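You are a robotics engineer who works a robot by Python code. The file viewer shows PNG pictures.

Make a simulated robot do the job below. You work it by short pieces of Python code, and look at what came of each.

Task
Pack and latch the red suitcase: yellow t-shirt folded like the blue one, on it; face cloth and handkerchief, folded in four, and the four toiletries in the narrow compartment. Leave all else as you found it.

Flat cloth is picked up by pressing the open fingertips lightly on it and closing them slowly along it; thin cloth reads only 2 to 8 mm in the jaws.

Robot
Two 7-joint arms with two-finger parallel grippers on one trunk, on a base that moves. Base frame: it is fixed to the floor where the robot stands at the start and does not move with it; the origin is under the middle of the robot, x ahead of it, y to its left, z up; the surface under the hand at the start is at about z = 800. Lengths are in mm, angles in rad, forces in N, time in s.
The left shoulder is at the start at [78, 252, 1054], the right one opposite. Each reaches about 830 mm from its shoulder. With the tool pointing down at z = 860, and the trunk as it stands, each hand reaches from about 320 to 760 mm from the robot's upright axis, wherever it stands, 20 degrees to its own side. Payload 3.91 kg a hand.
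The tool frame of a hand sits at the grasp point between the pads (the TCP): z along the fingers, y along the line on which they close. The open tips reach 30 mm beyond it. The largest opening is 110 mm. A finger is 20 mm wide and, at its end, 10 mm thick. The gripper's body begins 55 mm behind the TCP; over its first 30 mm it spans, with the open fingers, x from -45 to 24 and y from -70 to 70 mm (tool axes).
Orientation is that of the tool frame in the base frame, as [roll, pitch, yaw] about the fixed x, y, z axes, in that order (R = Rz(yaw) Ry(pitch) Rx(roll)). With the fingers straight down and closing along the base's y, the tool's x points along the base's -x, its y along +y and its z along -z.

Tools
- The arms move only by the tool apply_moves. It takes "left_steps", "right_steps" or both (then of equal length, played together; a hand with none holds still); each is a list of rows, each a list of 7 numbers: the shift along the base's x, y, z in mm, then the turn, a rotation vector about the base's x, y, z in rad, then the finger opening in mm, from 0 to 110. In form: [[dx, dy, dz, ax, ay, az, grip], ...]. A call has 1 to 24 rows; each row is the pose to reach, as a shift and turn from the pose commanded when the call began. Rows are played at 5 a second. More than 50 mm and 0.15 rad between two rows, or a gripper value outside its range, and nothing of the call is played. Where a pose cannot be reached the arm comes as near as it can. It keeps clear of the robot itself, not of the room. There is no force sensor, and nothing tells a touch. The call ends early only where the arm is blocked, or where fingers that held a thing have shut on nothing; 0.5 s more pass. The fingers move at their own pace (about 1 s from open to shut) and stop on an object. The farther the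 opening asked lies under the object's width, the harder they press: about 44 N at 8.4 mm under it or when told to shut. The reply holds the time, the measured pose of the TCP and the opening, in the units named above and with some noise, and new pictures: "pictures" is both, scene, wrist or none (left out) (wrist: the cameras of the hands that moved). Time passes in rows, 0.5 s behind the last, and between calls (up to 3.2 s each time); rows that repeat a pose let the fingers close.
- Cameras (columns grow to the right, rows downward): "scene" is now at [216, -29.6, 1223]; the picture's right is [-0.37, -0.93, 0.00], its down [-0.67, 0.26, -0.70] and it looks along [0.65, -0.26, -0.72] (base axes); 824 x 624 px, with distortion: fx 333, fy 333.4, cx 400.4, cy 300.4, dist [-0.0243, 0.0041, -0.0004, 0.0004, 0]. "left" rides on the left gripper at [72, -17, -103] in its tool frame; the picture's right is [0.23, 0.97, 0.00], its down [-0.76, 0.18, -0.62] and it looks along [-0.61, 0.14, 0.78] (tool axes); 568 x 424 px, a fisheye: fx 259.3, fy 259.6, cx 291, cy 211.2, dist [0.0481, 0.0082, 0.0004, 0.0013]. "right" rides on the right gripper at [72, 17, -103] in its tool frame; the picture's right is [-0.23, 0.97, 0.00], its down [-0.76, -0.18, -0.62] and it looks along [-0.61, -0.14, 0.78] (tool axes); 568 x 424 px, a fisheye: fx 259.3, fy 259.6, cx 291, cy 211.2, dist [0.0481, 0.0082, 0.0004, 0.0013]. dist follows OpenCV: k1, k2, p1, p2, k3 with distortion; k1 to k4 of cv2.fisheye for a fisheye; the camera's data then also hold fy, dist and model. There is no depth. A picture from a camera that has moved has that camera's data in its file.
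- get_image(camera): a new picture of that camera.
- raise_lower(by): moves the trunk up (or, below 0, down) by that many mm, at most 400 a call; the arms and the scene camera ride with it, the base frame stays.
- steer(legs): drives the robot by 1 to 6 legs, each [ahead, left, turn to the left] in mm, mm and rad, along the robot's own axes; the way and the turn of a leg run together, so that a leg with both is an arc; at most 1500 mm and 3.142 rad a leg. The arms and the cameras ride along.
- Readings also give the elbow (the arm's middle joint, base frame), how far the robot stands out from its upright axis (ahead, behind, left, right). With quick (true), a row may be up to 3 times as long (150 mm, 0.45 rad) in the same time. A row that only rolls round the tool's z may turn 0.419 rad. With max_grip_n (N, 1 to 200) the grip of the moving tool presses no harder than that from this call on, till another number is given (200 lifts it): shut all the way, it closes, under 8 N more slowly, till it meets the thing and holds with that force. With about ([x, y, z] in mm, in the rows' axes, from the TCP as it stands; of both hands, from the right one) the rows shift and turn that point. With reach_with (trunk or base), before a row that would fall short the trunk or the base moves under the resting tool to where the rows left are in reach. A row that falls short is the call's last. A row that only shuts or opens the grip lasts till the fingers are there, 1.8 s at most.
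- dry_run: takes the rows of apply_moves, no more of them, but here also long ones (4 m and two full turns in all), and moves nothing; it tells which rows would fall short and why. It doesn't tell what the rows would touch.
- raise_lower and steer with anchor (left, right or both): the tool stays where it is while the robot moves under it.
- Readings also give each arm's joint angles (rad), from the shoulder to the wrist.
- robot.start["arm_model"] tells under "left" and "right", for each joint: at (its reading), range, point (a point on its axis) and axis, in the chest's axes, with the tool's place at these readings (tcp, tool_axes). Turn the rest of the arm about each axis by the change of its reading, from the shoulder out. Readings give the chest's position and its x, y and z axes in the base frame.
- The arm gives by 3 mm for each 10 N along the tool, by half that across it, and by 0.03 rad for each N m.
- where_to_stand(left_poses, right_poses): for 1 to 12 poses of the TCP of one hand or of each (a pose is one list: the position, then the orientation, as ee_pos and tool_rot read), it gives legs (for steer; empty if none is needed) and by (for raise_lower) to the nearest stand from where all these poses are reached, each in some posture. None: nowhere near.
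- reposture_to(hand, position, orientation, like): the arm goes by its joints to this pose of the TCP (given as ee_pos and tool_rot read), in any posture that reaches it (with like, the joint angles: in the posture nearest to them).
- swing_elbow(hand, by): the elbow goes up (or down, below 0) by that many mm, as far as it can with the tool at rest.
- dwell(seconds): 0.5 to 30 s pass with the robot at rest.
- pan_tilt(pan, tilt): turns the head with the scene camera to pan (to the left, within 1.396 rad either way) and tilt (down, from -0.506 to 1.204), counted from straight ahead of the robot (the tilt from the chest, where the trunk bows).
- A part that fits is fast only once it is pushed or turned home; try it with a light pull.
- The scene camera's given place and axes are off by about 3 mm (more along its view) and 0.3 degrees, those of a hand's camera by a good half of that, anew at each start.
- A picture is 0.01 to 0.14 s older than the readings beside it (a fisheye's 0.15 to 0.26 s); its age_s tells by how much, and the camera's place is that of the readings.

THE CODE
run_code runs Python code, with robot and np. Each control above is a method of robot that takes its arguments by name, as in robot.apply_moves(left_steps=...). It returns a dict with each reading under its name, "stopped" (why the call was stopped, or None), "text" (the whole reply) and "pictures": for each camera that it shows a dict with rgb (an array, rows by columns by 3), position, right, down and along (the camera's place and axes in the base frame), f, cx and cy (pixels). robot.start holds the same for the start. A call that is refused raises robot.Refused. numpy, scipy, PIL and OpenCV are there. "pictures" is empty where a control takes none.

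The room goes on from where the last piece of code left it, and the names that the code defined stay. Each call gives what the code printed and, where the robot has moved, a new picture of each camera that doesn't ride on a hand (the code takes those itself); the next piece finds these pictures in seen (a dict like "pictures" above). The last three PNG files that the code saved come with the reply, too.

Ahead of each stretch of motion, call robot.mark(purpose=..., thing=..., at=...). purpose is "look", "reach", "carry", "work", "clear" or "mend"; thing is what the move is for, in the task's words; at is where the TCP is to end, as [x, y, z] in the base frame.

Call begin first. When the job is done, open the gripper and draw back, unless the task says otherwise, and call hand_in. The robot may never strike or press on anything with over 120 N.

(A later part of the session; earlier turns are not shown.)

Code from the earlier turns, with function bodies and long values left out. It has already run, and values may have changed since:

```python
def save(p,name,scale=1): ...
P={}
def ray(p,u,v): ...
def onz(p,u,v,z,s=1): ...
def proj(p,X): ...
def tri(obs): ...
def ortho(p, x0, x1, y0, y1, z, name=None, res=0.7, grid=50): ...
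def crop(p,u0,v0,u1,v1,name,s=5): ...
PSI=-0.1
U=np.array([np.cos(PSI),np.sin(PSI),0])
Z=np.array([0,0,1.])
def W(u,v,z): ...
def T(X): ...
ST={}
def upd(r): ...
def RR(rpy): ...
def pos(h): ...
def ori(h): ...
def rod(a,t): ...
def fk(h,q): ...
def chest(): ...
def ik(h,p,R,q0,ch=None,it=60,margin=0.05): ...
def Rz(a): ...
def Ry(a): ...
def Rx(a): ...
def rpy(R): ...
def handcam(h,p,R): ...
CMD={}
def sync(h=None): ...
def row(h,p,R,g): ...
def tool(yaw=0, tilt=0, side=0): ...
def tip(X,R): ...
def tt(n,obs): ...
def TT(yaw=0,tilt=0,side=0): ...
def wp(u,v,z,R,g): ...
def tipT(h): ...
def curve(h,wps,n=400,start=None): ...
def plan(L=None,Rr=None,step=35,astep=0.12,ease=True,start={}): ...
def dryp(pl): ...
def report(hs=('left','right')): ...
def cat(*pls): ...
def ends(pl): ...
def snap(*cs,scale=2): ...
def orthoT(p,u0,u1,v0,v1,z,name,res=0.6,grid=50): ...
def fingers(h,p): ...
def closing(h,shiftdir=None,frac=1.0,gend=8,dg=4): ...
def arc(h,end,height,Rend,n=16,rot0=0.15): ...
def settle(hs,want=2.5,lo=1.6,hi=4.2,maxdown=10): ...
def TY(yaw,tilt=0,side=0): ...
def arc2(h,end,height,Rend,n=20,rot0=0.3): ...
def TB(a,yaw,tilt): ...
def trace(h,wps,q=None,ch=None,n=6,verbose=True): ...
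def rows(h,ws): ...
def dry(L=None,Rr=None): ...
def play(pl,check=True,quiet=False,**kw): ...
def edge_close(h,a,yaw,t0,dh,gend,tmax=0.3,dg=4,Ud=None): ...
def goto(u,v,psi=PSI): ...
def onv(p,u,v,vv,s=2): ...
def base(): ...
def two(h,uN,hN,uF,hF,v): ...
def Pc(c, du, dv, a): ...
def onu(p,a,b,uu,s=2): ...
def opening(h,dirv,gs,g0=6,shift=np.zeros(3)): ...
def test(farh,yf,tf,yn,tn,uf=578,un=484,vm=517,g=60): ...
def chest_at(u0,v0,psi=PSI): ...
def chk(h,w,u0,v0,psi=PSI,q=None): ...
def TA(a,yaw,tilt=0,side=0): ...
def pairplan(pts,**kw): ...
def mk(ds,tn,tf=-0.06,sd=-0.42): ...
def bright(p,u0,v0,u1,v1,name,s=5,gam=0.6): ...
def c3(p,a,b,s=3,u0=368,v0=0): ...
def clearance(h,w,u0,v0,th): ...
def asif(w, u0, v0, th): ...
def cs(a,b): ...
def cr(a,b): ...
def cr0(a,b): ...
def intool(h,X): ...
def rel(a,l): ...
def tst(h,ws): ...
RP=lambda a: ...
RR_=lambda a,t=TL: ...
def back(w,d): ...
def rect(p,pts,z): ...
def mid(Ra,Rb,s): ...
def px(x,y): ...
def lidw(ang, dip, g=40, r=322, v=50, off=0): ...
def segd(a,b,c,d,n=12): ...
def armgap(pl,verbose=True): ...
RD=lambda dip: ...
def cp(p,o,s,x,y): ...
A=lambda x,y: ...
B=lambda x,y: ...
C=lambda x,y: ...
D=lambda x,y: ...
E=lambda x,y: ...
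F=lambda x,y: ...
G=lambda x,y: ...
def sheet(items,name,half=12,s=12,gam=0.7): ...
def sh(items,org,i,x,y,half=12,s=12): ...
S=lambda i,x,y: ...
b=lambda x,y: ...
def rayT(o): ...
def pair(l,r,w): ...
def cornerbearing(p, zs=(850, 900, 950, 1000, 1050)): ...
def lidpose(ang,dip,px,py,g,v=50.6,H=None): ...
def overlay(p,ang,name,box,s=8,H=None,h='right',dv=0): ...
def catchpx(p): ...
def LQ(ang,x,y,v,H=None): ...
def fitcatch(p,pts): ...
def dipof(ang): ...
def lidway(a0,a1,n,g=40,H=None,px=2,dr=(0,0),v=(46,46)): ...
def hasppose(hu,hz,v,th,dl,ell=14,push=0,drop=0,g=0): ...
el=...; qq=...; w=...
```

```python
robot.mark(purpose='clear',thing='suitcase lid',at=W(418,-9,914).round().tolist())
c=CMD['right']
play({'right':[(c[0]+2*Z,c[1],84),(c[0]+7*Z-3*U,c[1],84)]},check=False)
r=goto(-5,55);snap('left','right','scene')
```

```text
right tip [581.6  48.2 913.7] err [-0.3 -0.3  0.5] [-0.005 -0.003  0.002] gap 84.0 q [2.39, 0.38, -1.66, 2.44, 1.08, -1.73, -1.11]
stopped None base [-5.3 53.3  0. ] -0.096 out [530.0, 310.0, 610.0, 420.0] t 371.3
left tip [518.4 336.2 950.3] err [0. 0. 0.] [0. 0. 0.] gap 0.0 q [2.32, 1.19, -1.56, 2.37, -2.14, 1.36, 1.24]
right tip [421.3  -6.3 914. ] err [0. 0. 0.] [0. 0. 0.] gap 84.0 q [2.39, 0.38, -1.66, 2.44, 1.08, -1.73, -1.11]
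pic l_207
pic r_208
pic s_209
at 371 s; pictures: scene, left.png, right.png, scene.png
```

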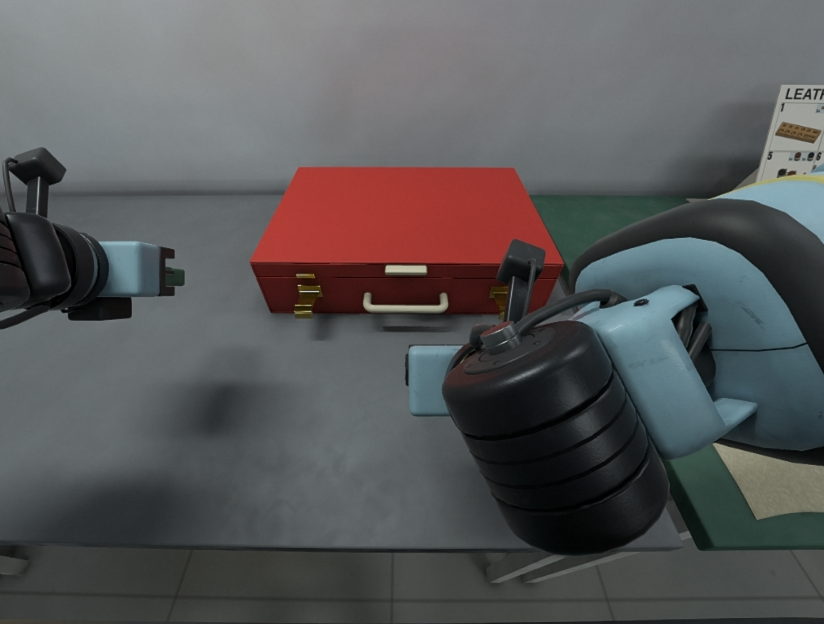

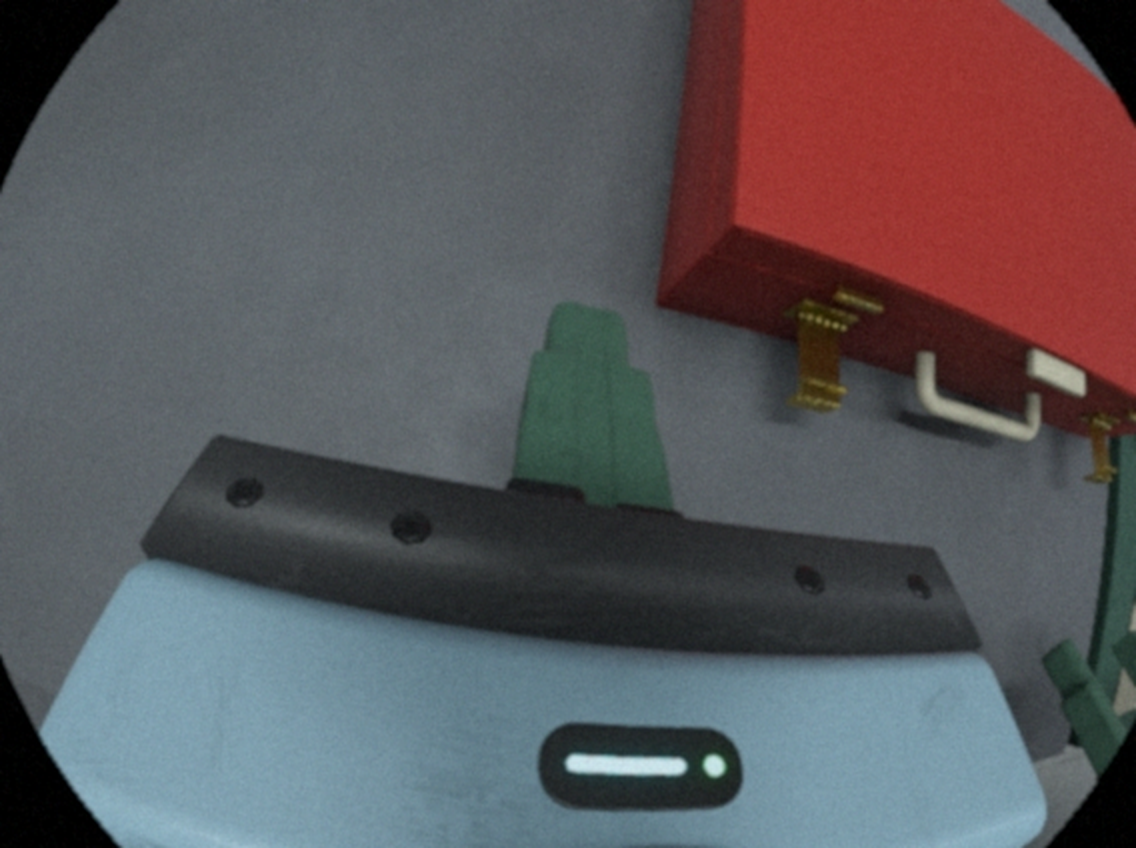

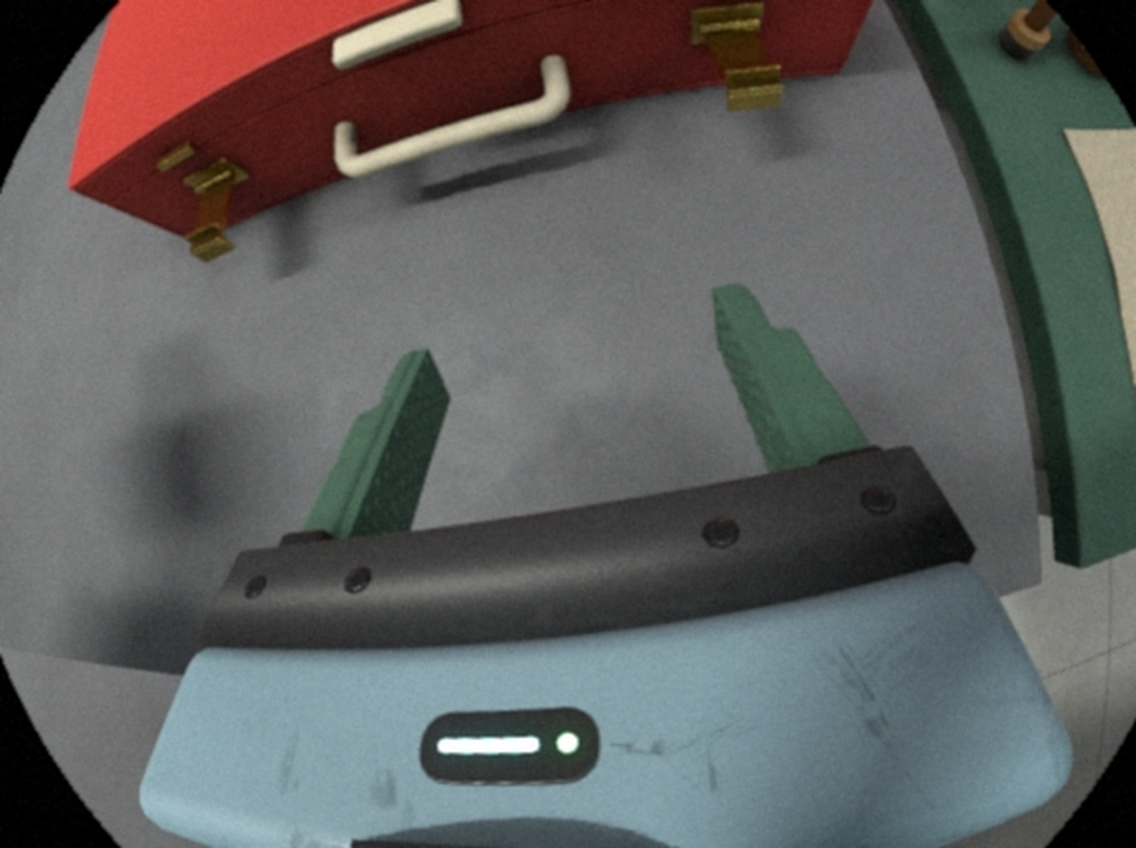

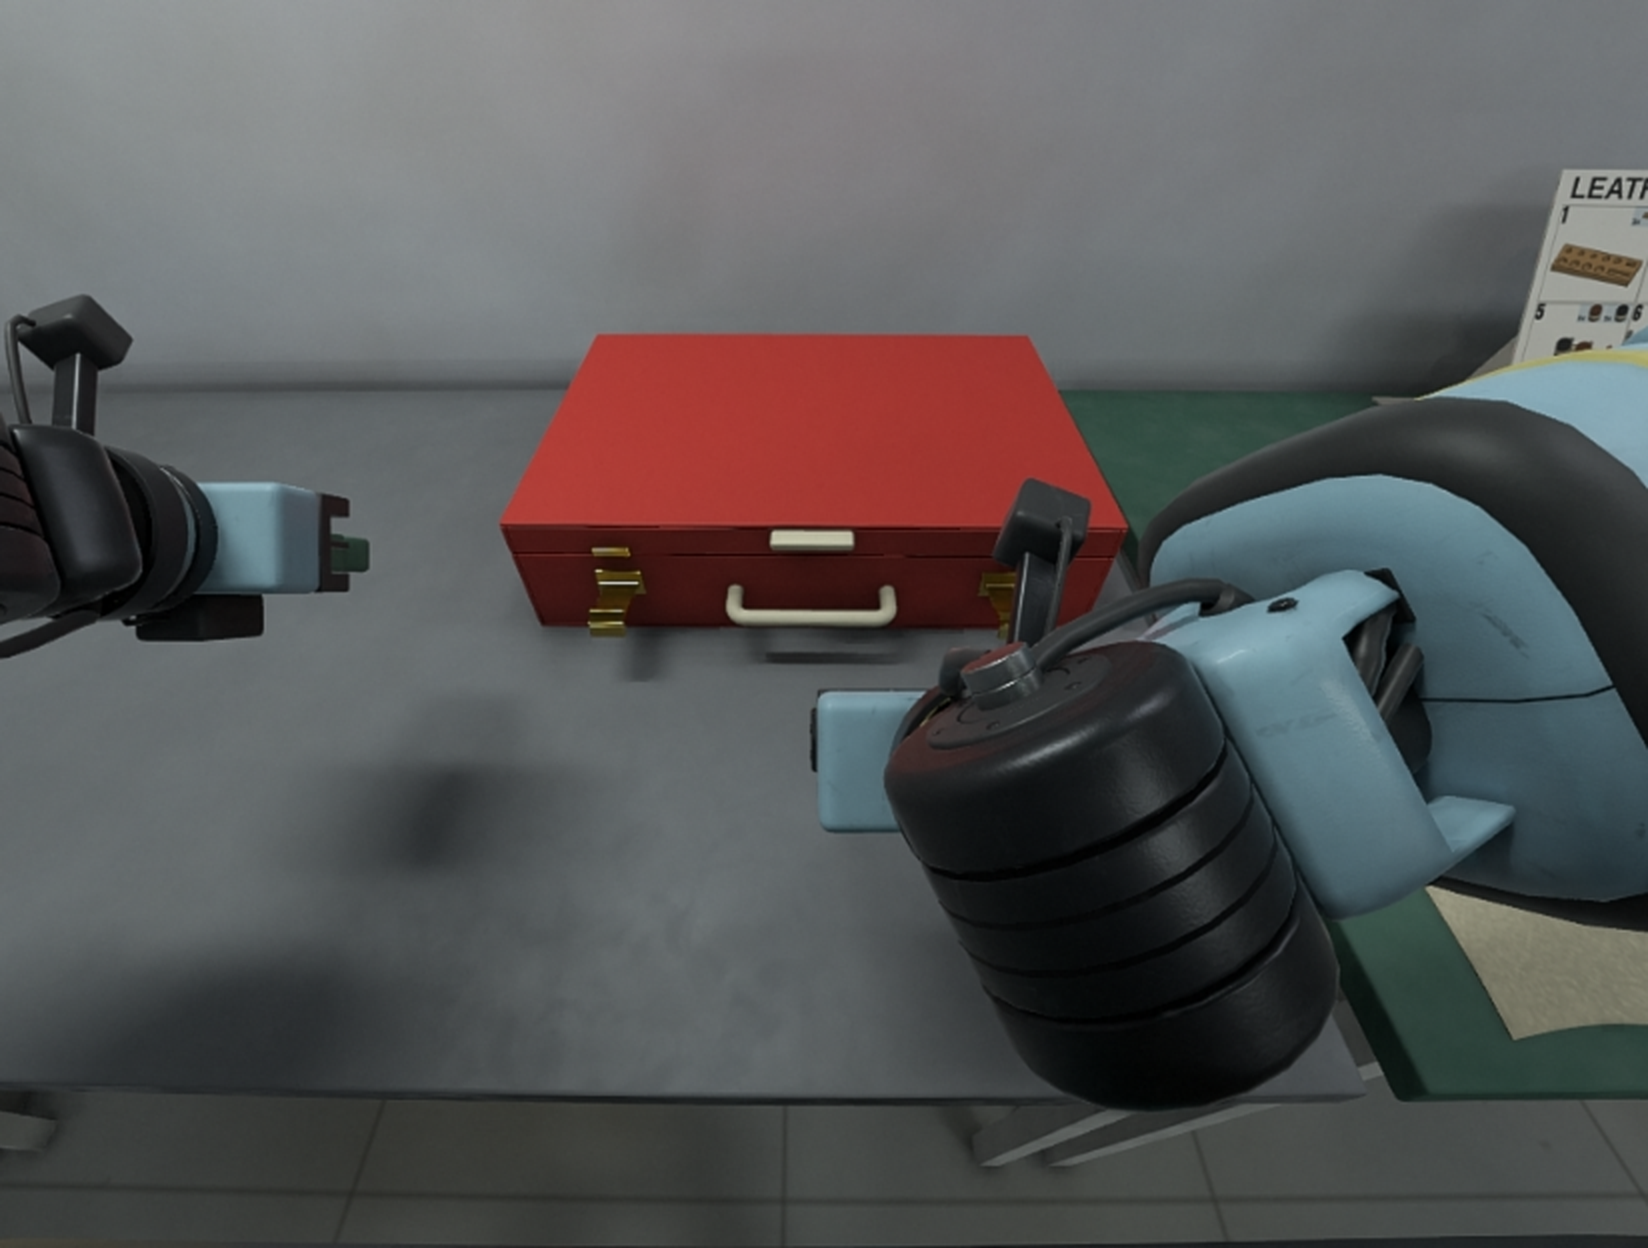

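```python
P['hL1']=P['l'];P['hR1']=P['r']
preL=wp(505,198,850,RD(34),0);preR=wp(505,-99,845,RD(34),0)
pl=plan([wp(505,265,900,RD(39),0),preL],[wp(462,-58,878,RD(41),30),preR],step=30,astep=0.1)
print(dryp(pl),len(pl['left']))
robot.mark(purpose='reach',thing='suitcase latches (both hasps)',at=hasppose(581,858,-99,85,34,15)[0].round().tolist())
play(pl,max_grip_n=20);snap('left','right')
```

```text
every row is in reach 7
left tip [504.8 198.  850. ] err [-0.1 -0.1  0.1] [-0.     0.005  0.003] gap 0.0 q [2.03, 0.7, -1.76, 2.41, -2.79, 1.64, 1.75]
right tip [505.1 -99.  844.1] err [ 0.1  0.1 -0.8] [-0.001  0.003 -0.001] gap 51.9 q [2.26, 0.7, -2.03, 2.43, 0.38, -1.54, -1.21]
pic l_210
pic r_211
at 375 s; pictures: scene, left.png, right.png
```

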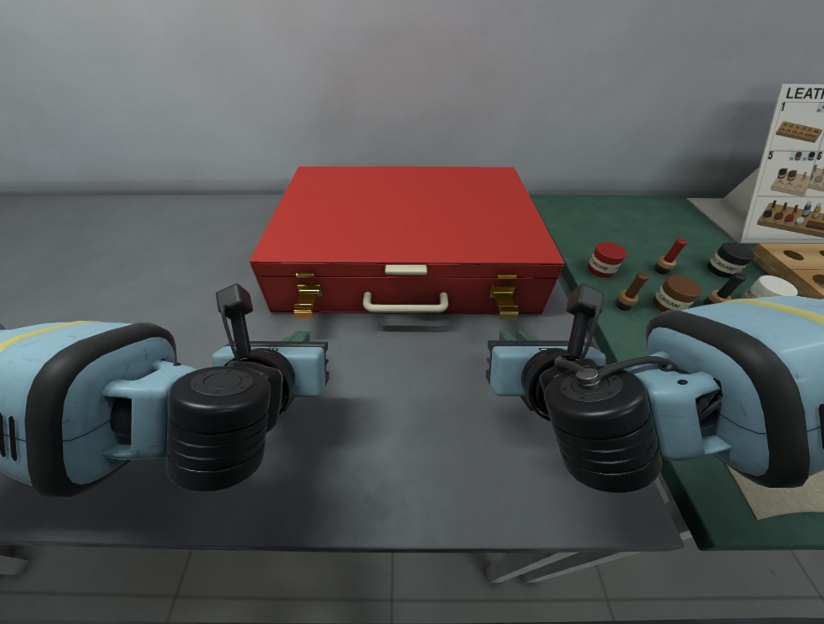

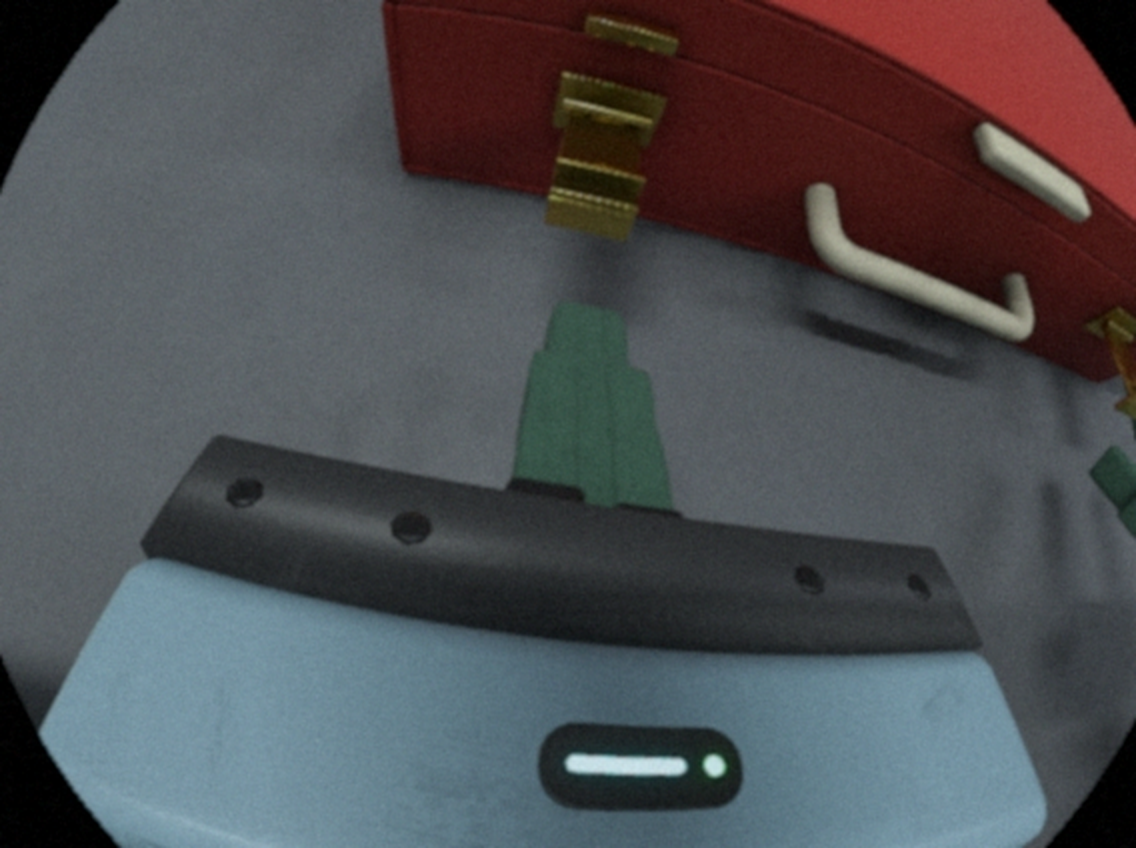

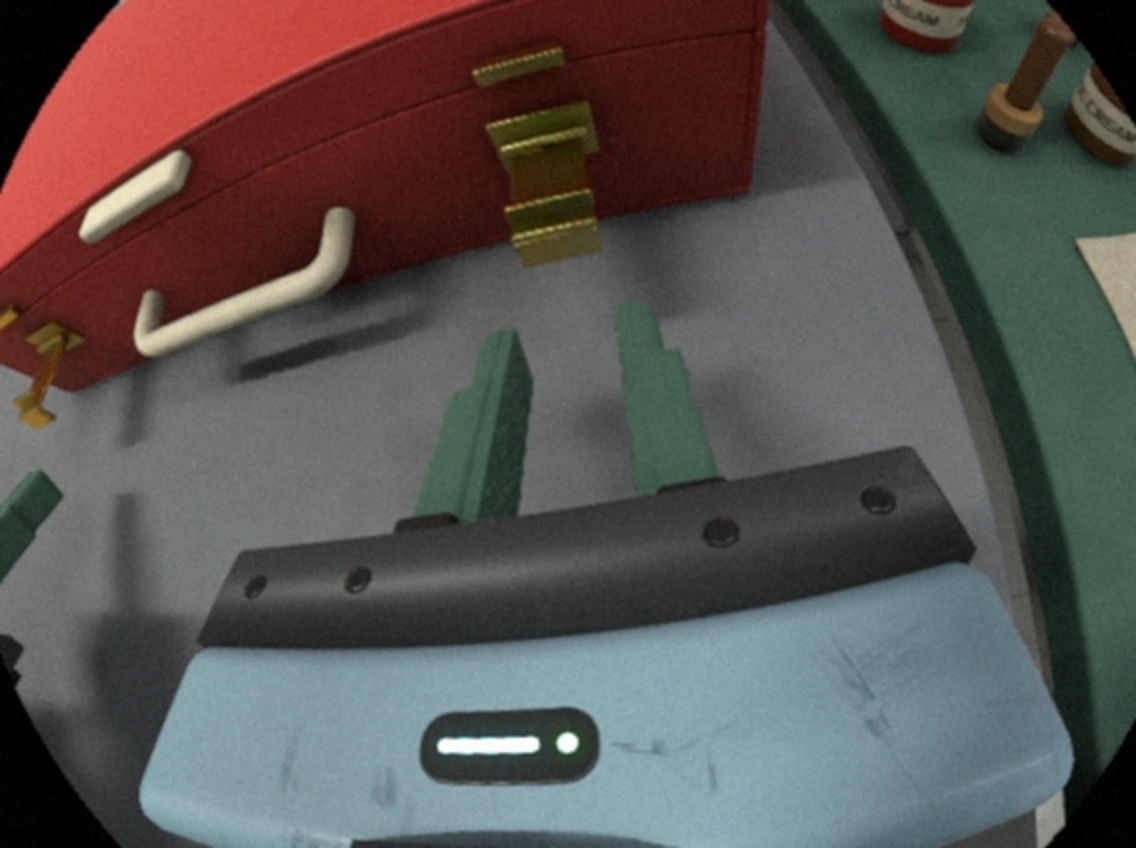

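```python
snap('left','right');P['hL2']=P['l'];P['hR2']=P['r']
bright(P['r'],0,145,75,275,'a.png',8,0.7)
bright(P['l'],260,0,355,170,'b.png',6,0.7)
bright(P['r'],225,15,320,175,'c.png',6,0.7)
```

```text
pic l_212
pic r_213
at 375 s; pictures: a.png, b.png, c.png
```

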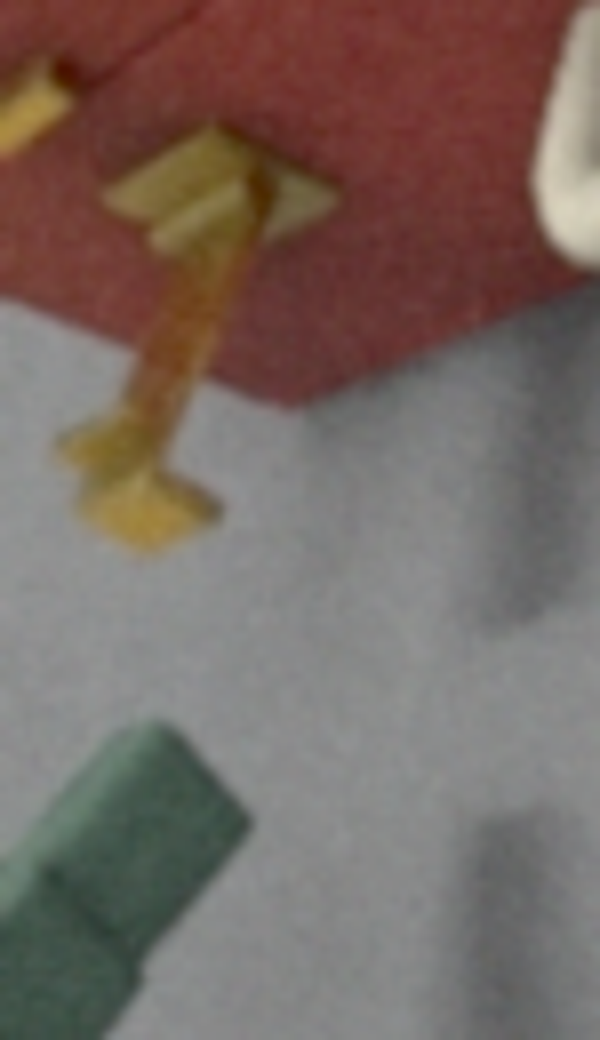

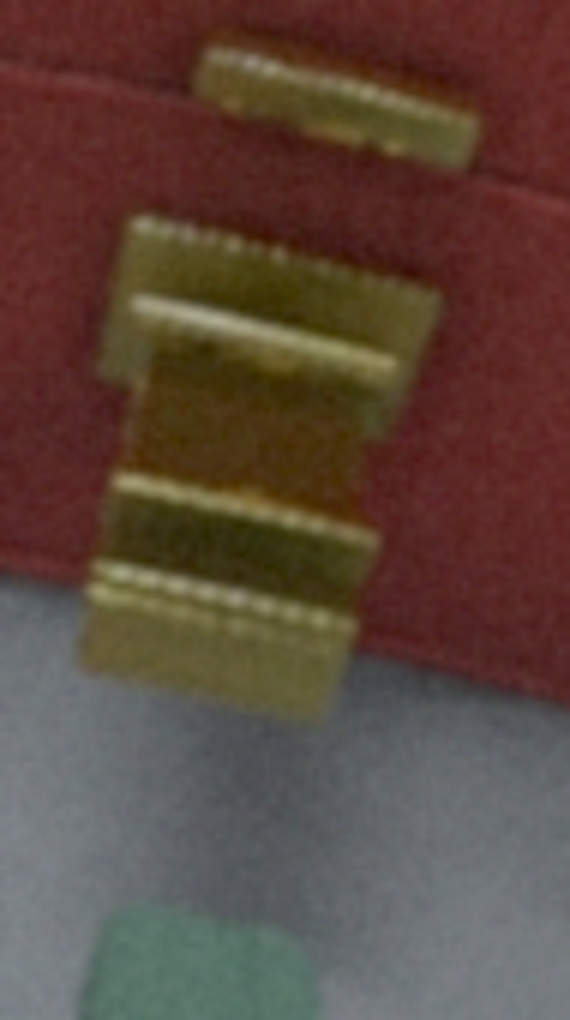

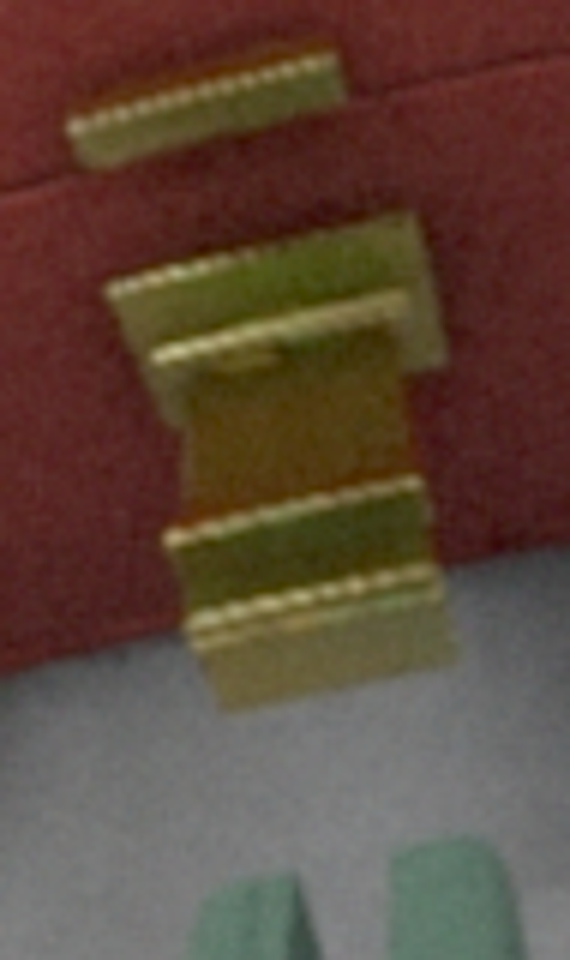

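```python
def ov(o,vv): return onv(o[0],o[1],o[2],vv,1)
a=lambda x,y: cp(P['hR2'],(0,145),8,x,y)
for nm,(x,y,vv) in dict(hinge=(262,187,184),lip=(222,517,186),end=(148,472,186),catch=(65,85,186),fin_up=(160,722,189),fin_low=(255,822,189)).items(): print(nm,ov(a(x,y),vv))
print('told finger corners',[T(pos('left')+30*ori('left')[:,2]+s*10*ori('left')[:,0]) for s in(1,-1)])
b=lambda x,y: cp(P['hL2'],(260,0),6,x,y); c=lambda x,y: cp(P['hR2'],(225,15),6,x,y)
print('L plate top',pair(b(132,220),b(443,292),36),'L lip',pair(b(80,670),b(325,724),26),'L hinge',pair(b(133,308),b(395,370),30))
print('R plate top',pair(c(106,293),c(415,213),36),'R lip',pair(c(226,716),c(460,662),26),'R hinge',pair(c(155,365),c(410,302),30))
for nm,o in dict(Lh=b(264,345),Llip=b(202,697),Rh=c(283,340),Rlip=c(343,689)).items():
    print(nm,[onu(o[0],o[1],o[2],uu,1) for uu in ((576,581,586) if nm[1]=='h' else (530,535,540))])
tt('Llip own',[b(325,724),(P['hL1'],812,412,2)])
bright(P['hL1'],385,135,450,215,'a.png',10,0.7);bright(P['hR1'],335,0,400,65,'b.png',10,0.7)
```

```text
hinge [579.2 184.  855.6]
lip [532.9 186.  849.5]
end [535.4 186.  861.6]
catch [581.  186.  887.3]
fin_up [504.4 189.  852.3]
fin_low [494.3 189.  836.3]
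told finger corners [array([510.5, 198. , 858.3]), array([499.2, 197.9, 841.7])]
L plate top (array([590.4, 220.9, 873.8]), array([590.9, 184.9, 874.4])) L lip (array([538. , 215.3, 855.9]), array([538.1, 189.3, 856. ])) L hinge (array([580.8, 218.5, 868.8]), array([581. , 188.5, 869.1]))
R plate top (array([583.2, -78.3, 864.7]), array([ 583.3, -114.3,  864.8])) R lip (array([535.7, -82.7, 842.6]), array([ 535.8, -108.7,  842.7])) R hinge (array([577.3, -81.5, 857.2]), array([ 577.2, -111.5,  857.2]))
Lh [array([576. , 203.8, 871.8]), array([581. , 203.4, 867.8]), array([586. , 203. , 863.8])]
Llip [array([530. , 203.4, 865.9]), array([535. , 202.8, 859.6]), array([540. , 202.2, 853.3])]
Rh [array([576. , -96.6, 857. ]), array([581. , -95.9, 852.7]), array([586. , -95.2, 848.3])]
Rlip [array([530. , -97. , 850.4]), array([535. , -96. , 843.6]), array([540. , -95. , 836.7])]
Llip own [537.4 191.1 853.1] [3.1, 3.1]
at 375 s; pictures: a.png, b.png
```

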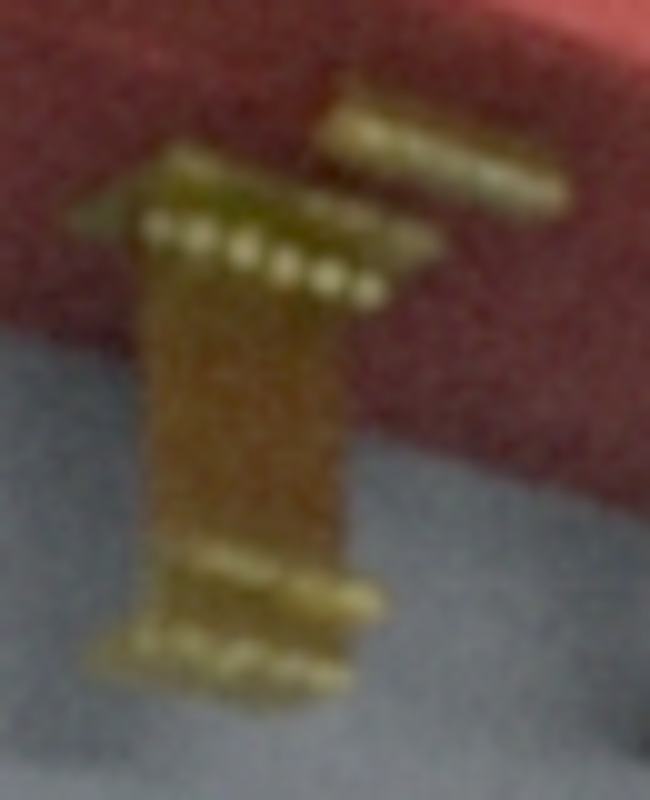

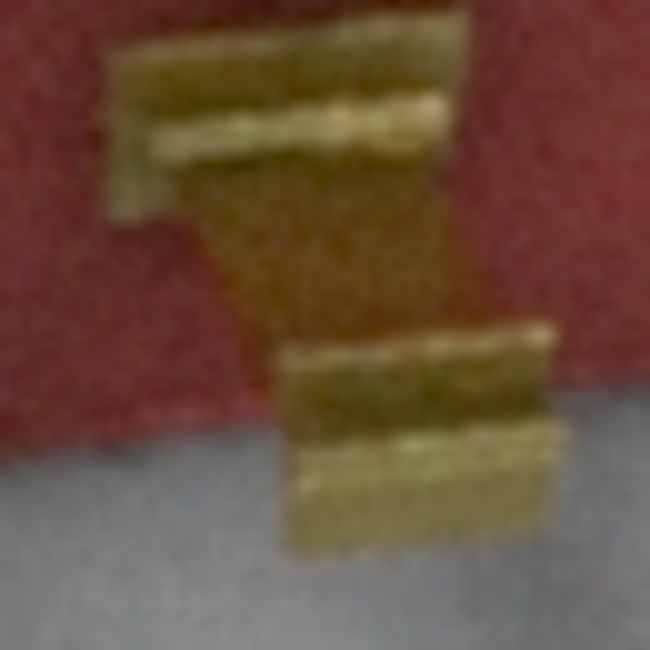

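```python
o=b(205,918);fv=onu(o[0],o[1],o[2],510,1);print('left finger seen at',fv)
HP={'left':(584.5,863,202.5-(fv[1]-198)),'right':(579.5,854.3,-99.5)};print(HP)
def hasppose(h,th,dl=34,ell=15,push=0,drop=0,g=0):
    hu,hz,v=HP[h];t=np.radians(th);d=np.radians(dl)
    lip=np.array([hu,hz])+43*np.array([-np.sin(t),np.cos(t)])+12*np.array([-np.cos(t),-np.sin(t)])
    c=lip+ell*np.array([np.cos(d),-np.sin(d)])-(10+drop)*np.array([np.sin(d),np.cos(d)])+np.array([push,0])
    return wp(c[0],v,c[1],RD(dl),g)
pl={h:[hasppose(h,85,ell=-8,drop=9),hasppose(h,85,ell=5,drop=6),hasppose(h,85,drop=4)]+[hasppose(h,t) for t in (80,70,59,48,37,27,18,12)] for h in HP}
for w in pl['right']: print(T(w[0]+30*w[1][:,2]))
print(dryp(pl))
```

```text
left finger seen at [510.  199.1 858.9]
{'left': (584.5, 863, np.float64(201.4)), 'right': (579.5, 854.3, -99.5)}
[518.4 -99.5 834.8]
[530.8 -99.5 830. ]
[540.2 -99.5 826.1]
[541.9 -99.5 833.3]
[541.8 -99.5 841.1]
[543.3 -99.5 849.5]
[546.4 -99.5 857.5]
[550.9 -99.5 864.7]
[556.1 -99.5 870.5]
[561.6 -99.5 874.8]
[565.7 -99.5 877.2]
every row is in reach
at 375 s; pictures: scene
```

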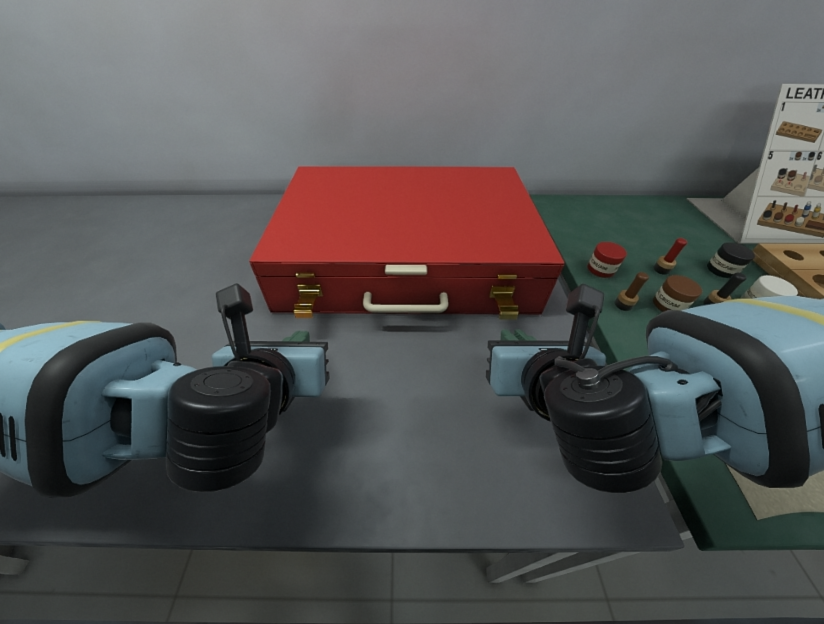

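```python
play({h:pl[h][:3] for h in pl},max_grip_n=200);snap('left','right')
```

```text
left tip [545.  201.3 833.6] err [-0.3 -0.1 -1.2] [ 0.001 -0.001 -0.004] gap 0.0 q [2.02, 0.71, -1.78, 2.28, -2.82, 1.5, 1.7]
right tip [540.7 -99.2 825.6] err [ 0.5  0.3 -0.5] [-0.001  0.001 -0.   ] gap 0.0 q [2.24, 0.69, -2.06, 2.3, 0.35, -1.43, -1.23]
pic l_214
pic r_215
at 376 s; pictures: scene, left.png, right.png
```

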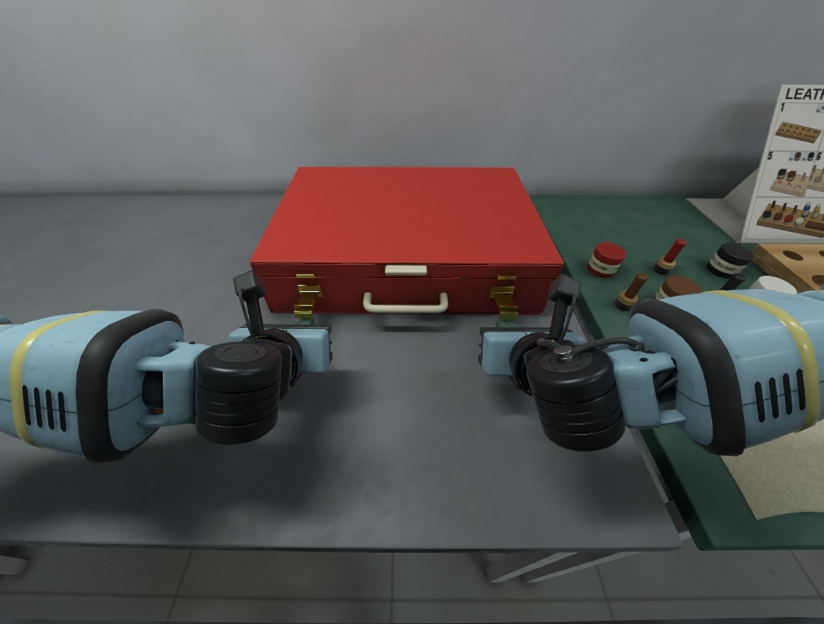

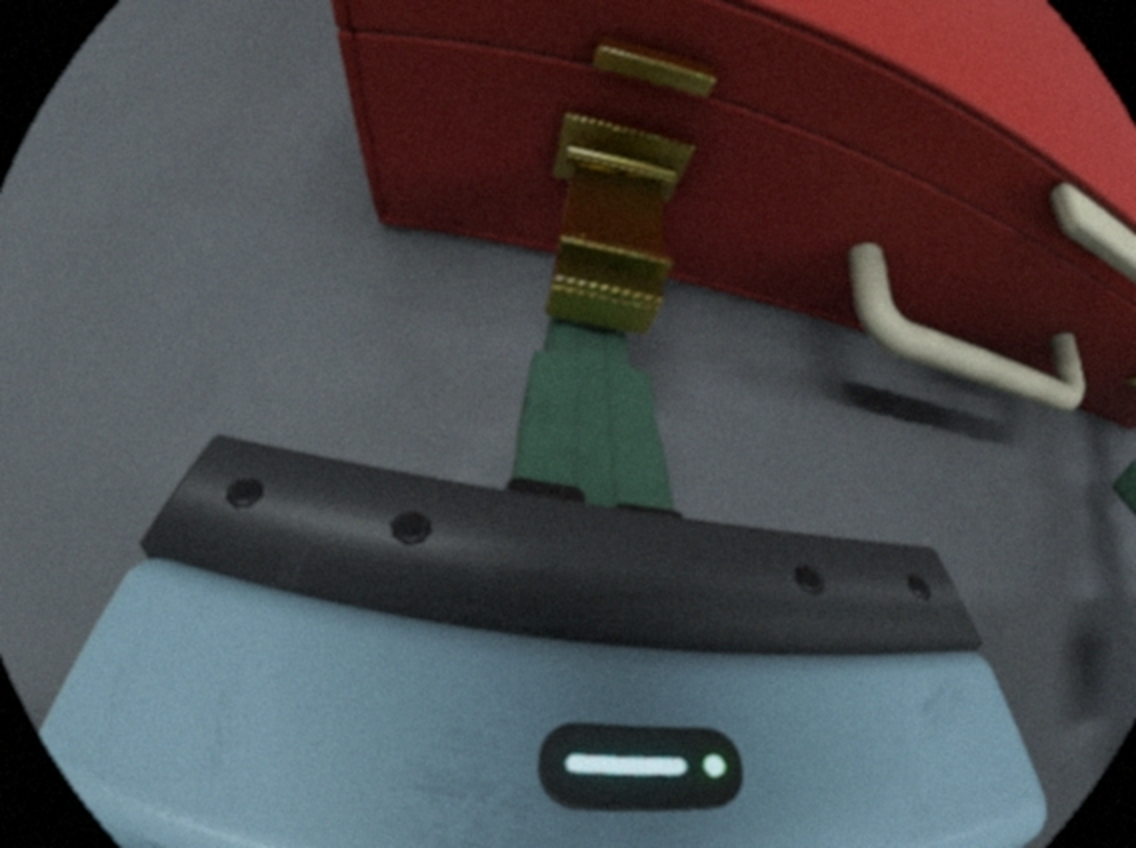

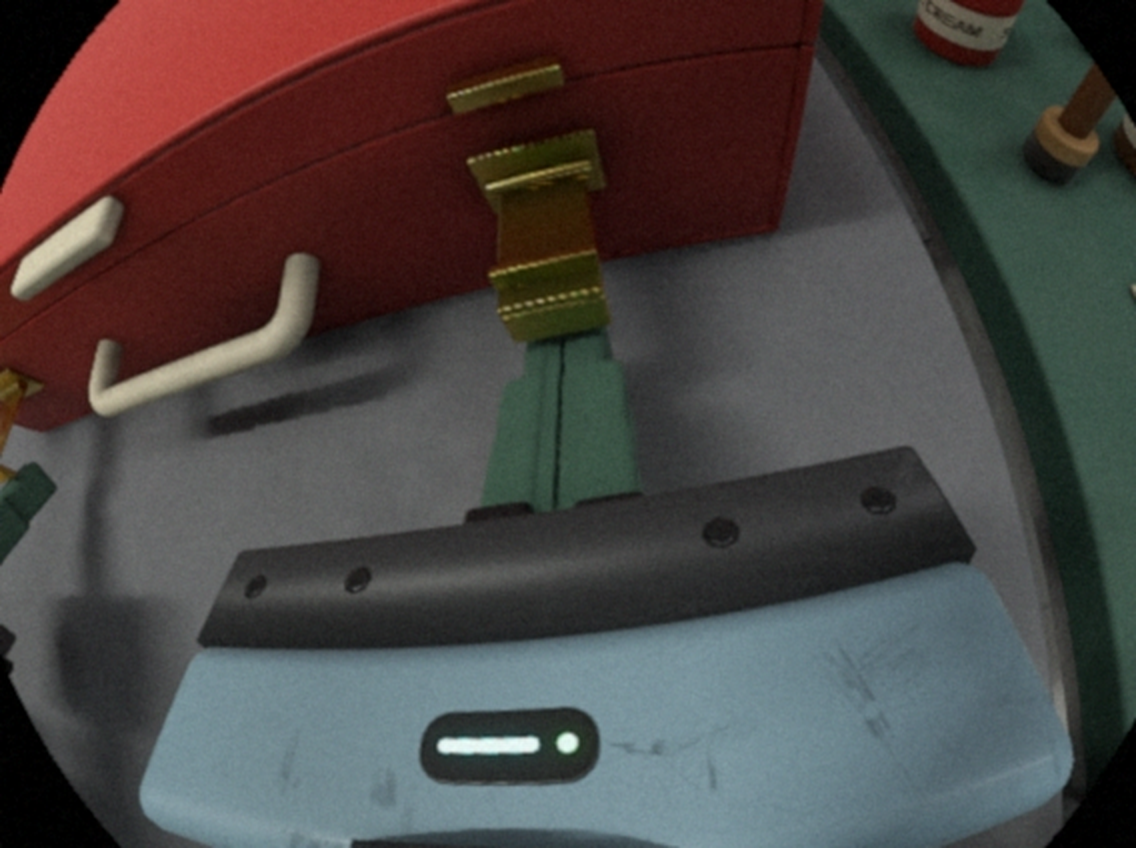

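```python
HP['left']=(584.5,863,199.5);HP['right']=(579.5,854.3,-98)
robot.mark(purpose='work',thing='suitcase latches (flip up and press home)',at=hasppose('right',0)[0].round().tolist())
pl={h:[hasppose(h,t) for t in (80,70,59,48,37,27,18,12)] for h in HP}
play(pl);snap('left','right')
```

```text
left tip [570.4 198.9 885.7] err [-0.2 -0.5 -0.2] [ 0.001 -0.001 -0.004] gap 0.0 q [2.11, 0.71, -1.69, 2.23, -2.66, 1.48, 1.62]
right tip [566.8 -97.7 876.9] err [ 1.2  0.3 -0.3] [-0.001  0.001 -0.   ] gap 0.0 q [2.34, 0.7, -1.97, 2.26, 0.51, -1.37, -1.33]
pic l_216
pic r_217
at 379 s; pictures: scene, left.png, right.png
```

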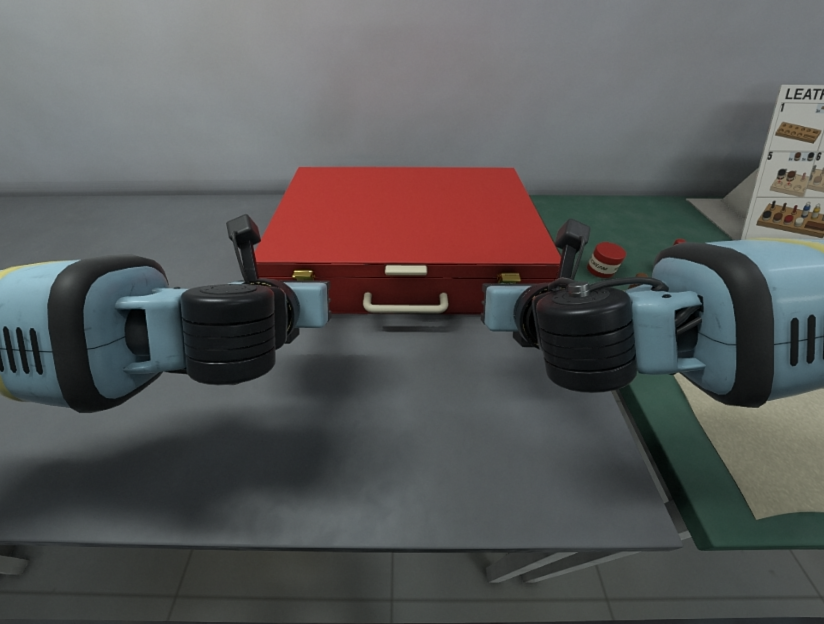

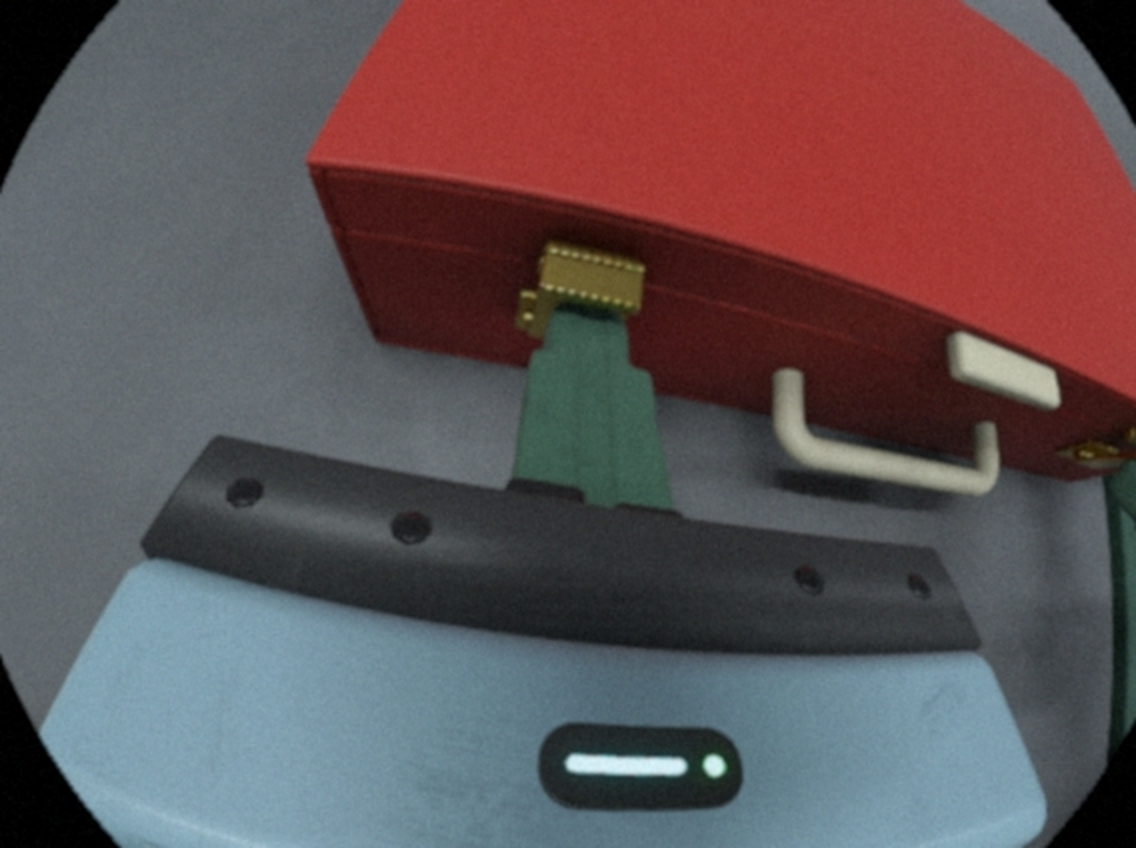

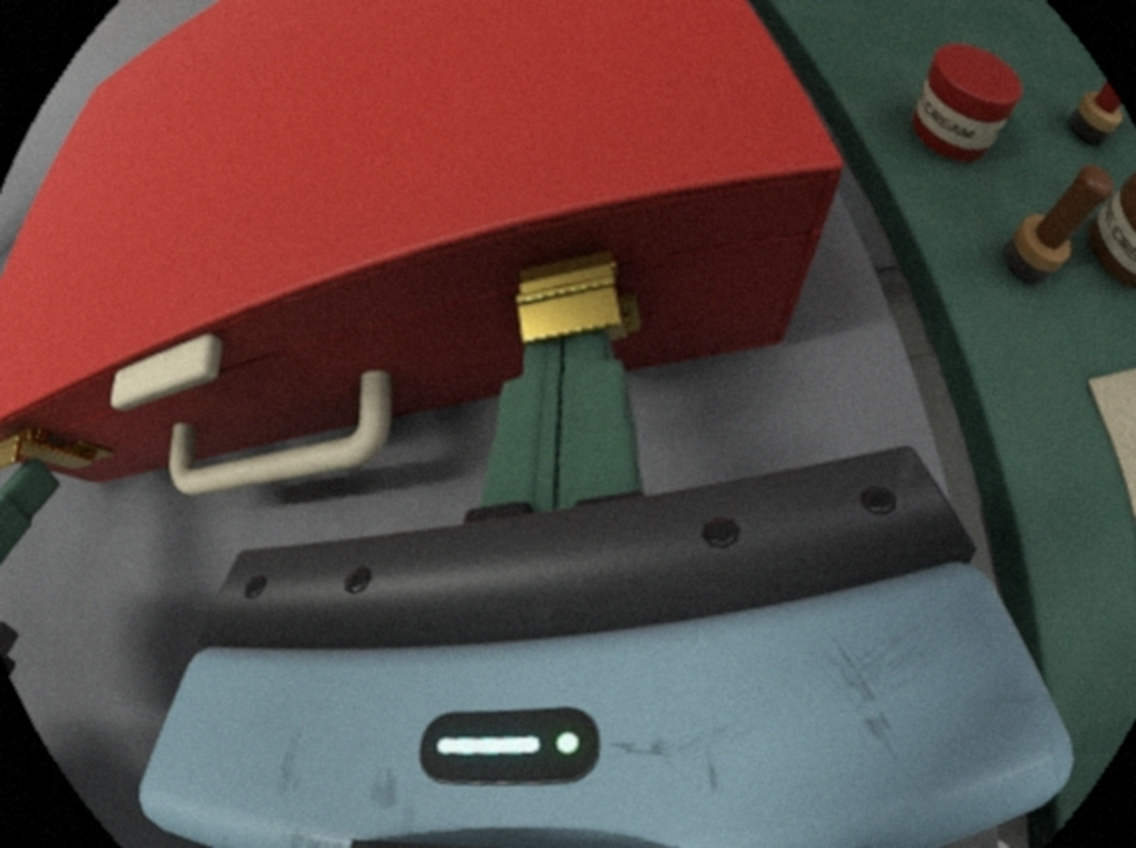

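```python
P['hL3']=P['l'];P['hR3']=P['r']
pl={h:[hasppose(h,6),hasppose(h,0,drop=0.5),hasppose(h,0,push=3,drop=1)] for h in HP}
play(pl);snap('left','right')
```

```text
left tip [578.7 199.3 888.1] err [-3.1 -0.  -0.3] [ 0.001  0.003 -0.007] gap 0.0 q [2.12, 0.71, -1.68, 2.2, -2.64, 1.45, 1.6]
right tip [575.  -97.4 880.2] err [-1.7  0.6  0.5] [-0.001  0.003  0.001] gap 0.0 q [2.34, 0.7, -1.96, 2.22, 0.53, -1.35, -1.35]
pic l_218
pic r_219
at 380 s; pictures: scene, left.png, right.png
```

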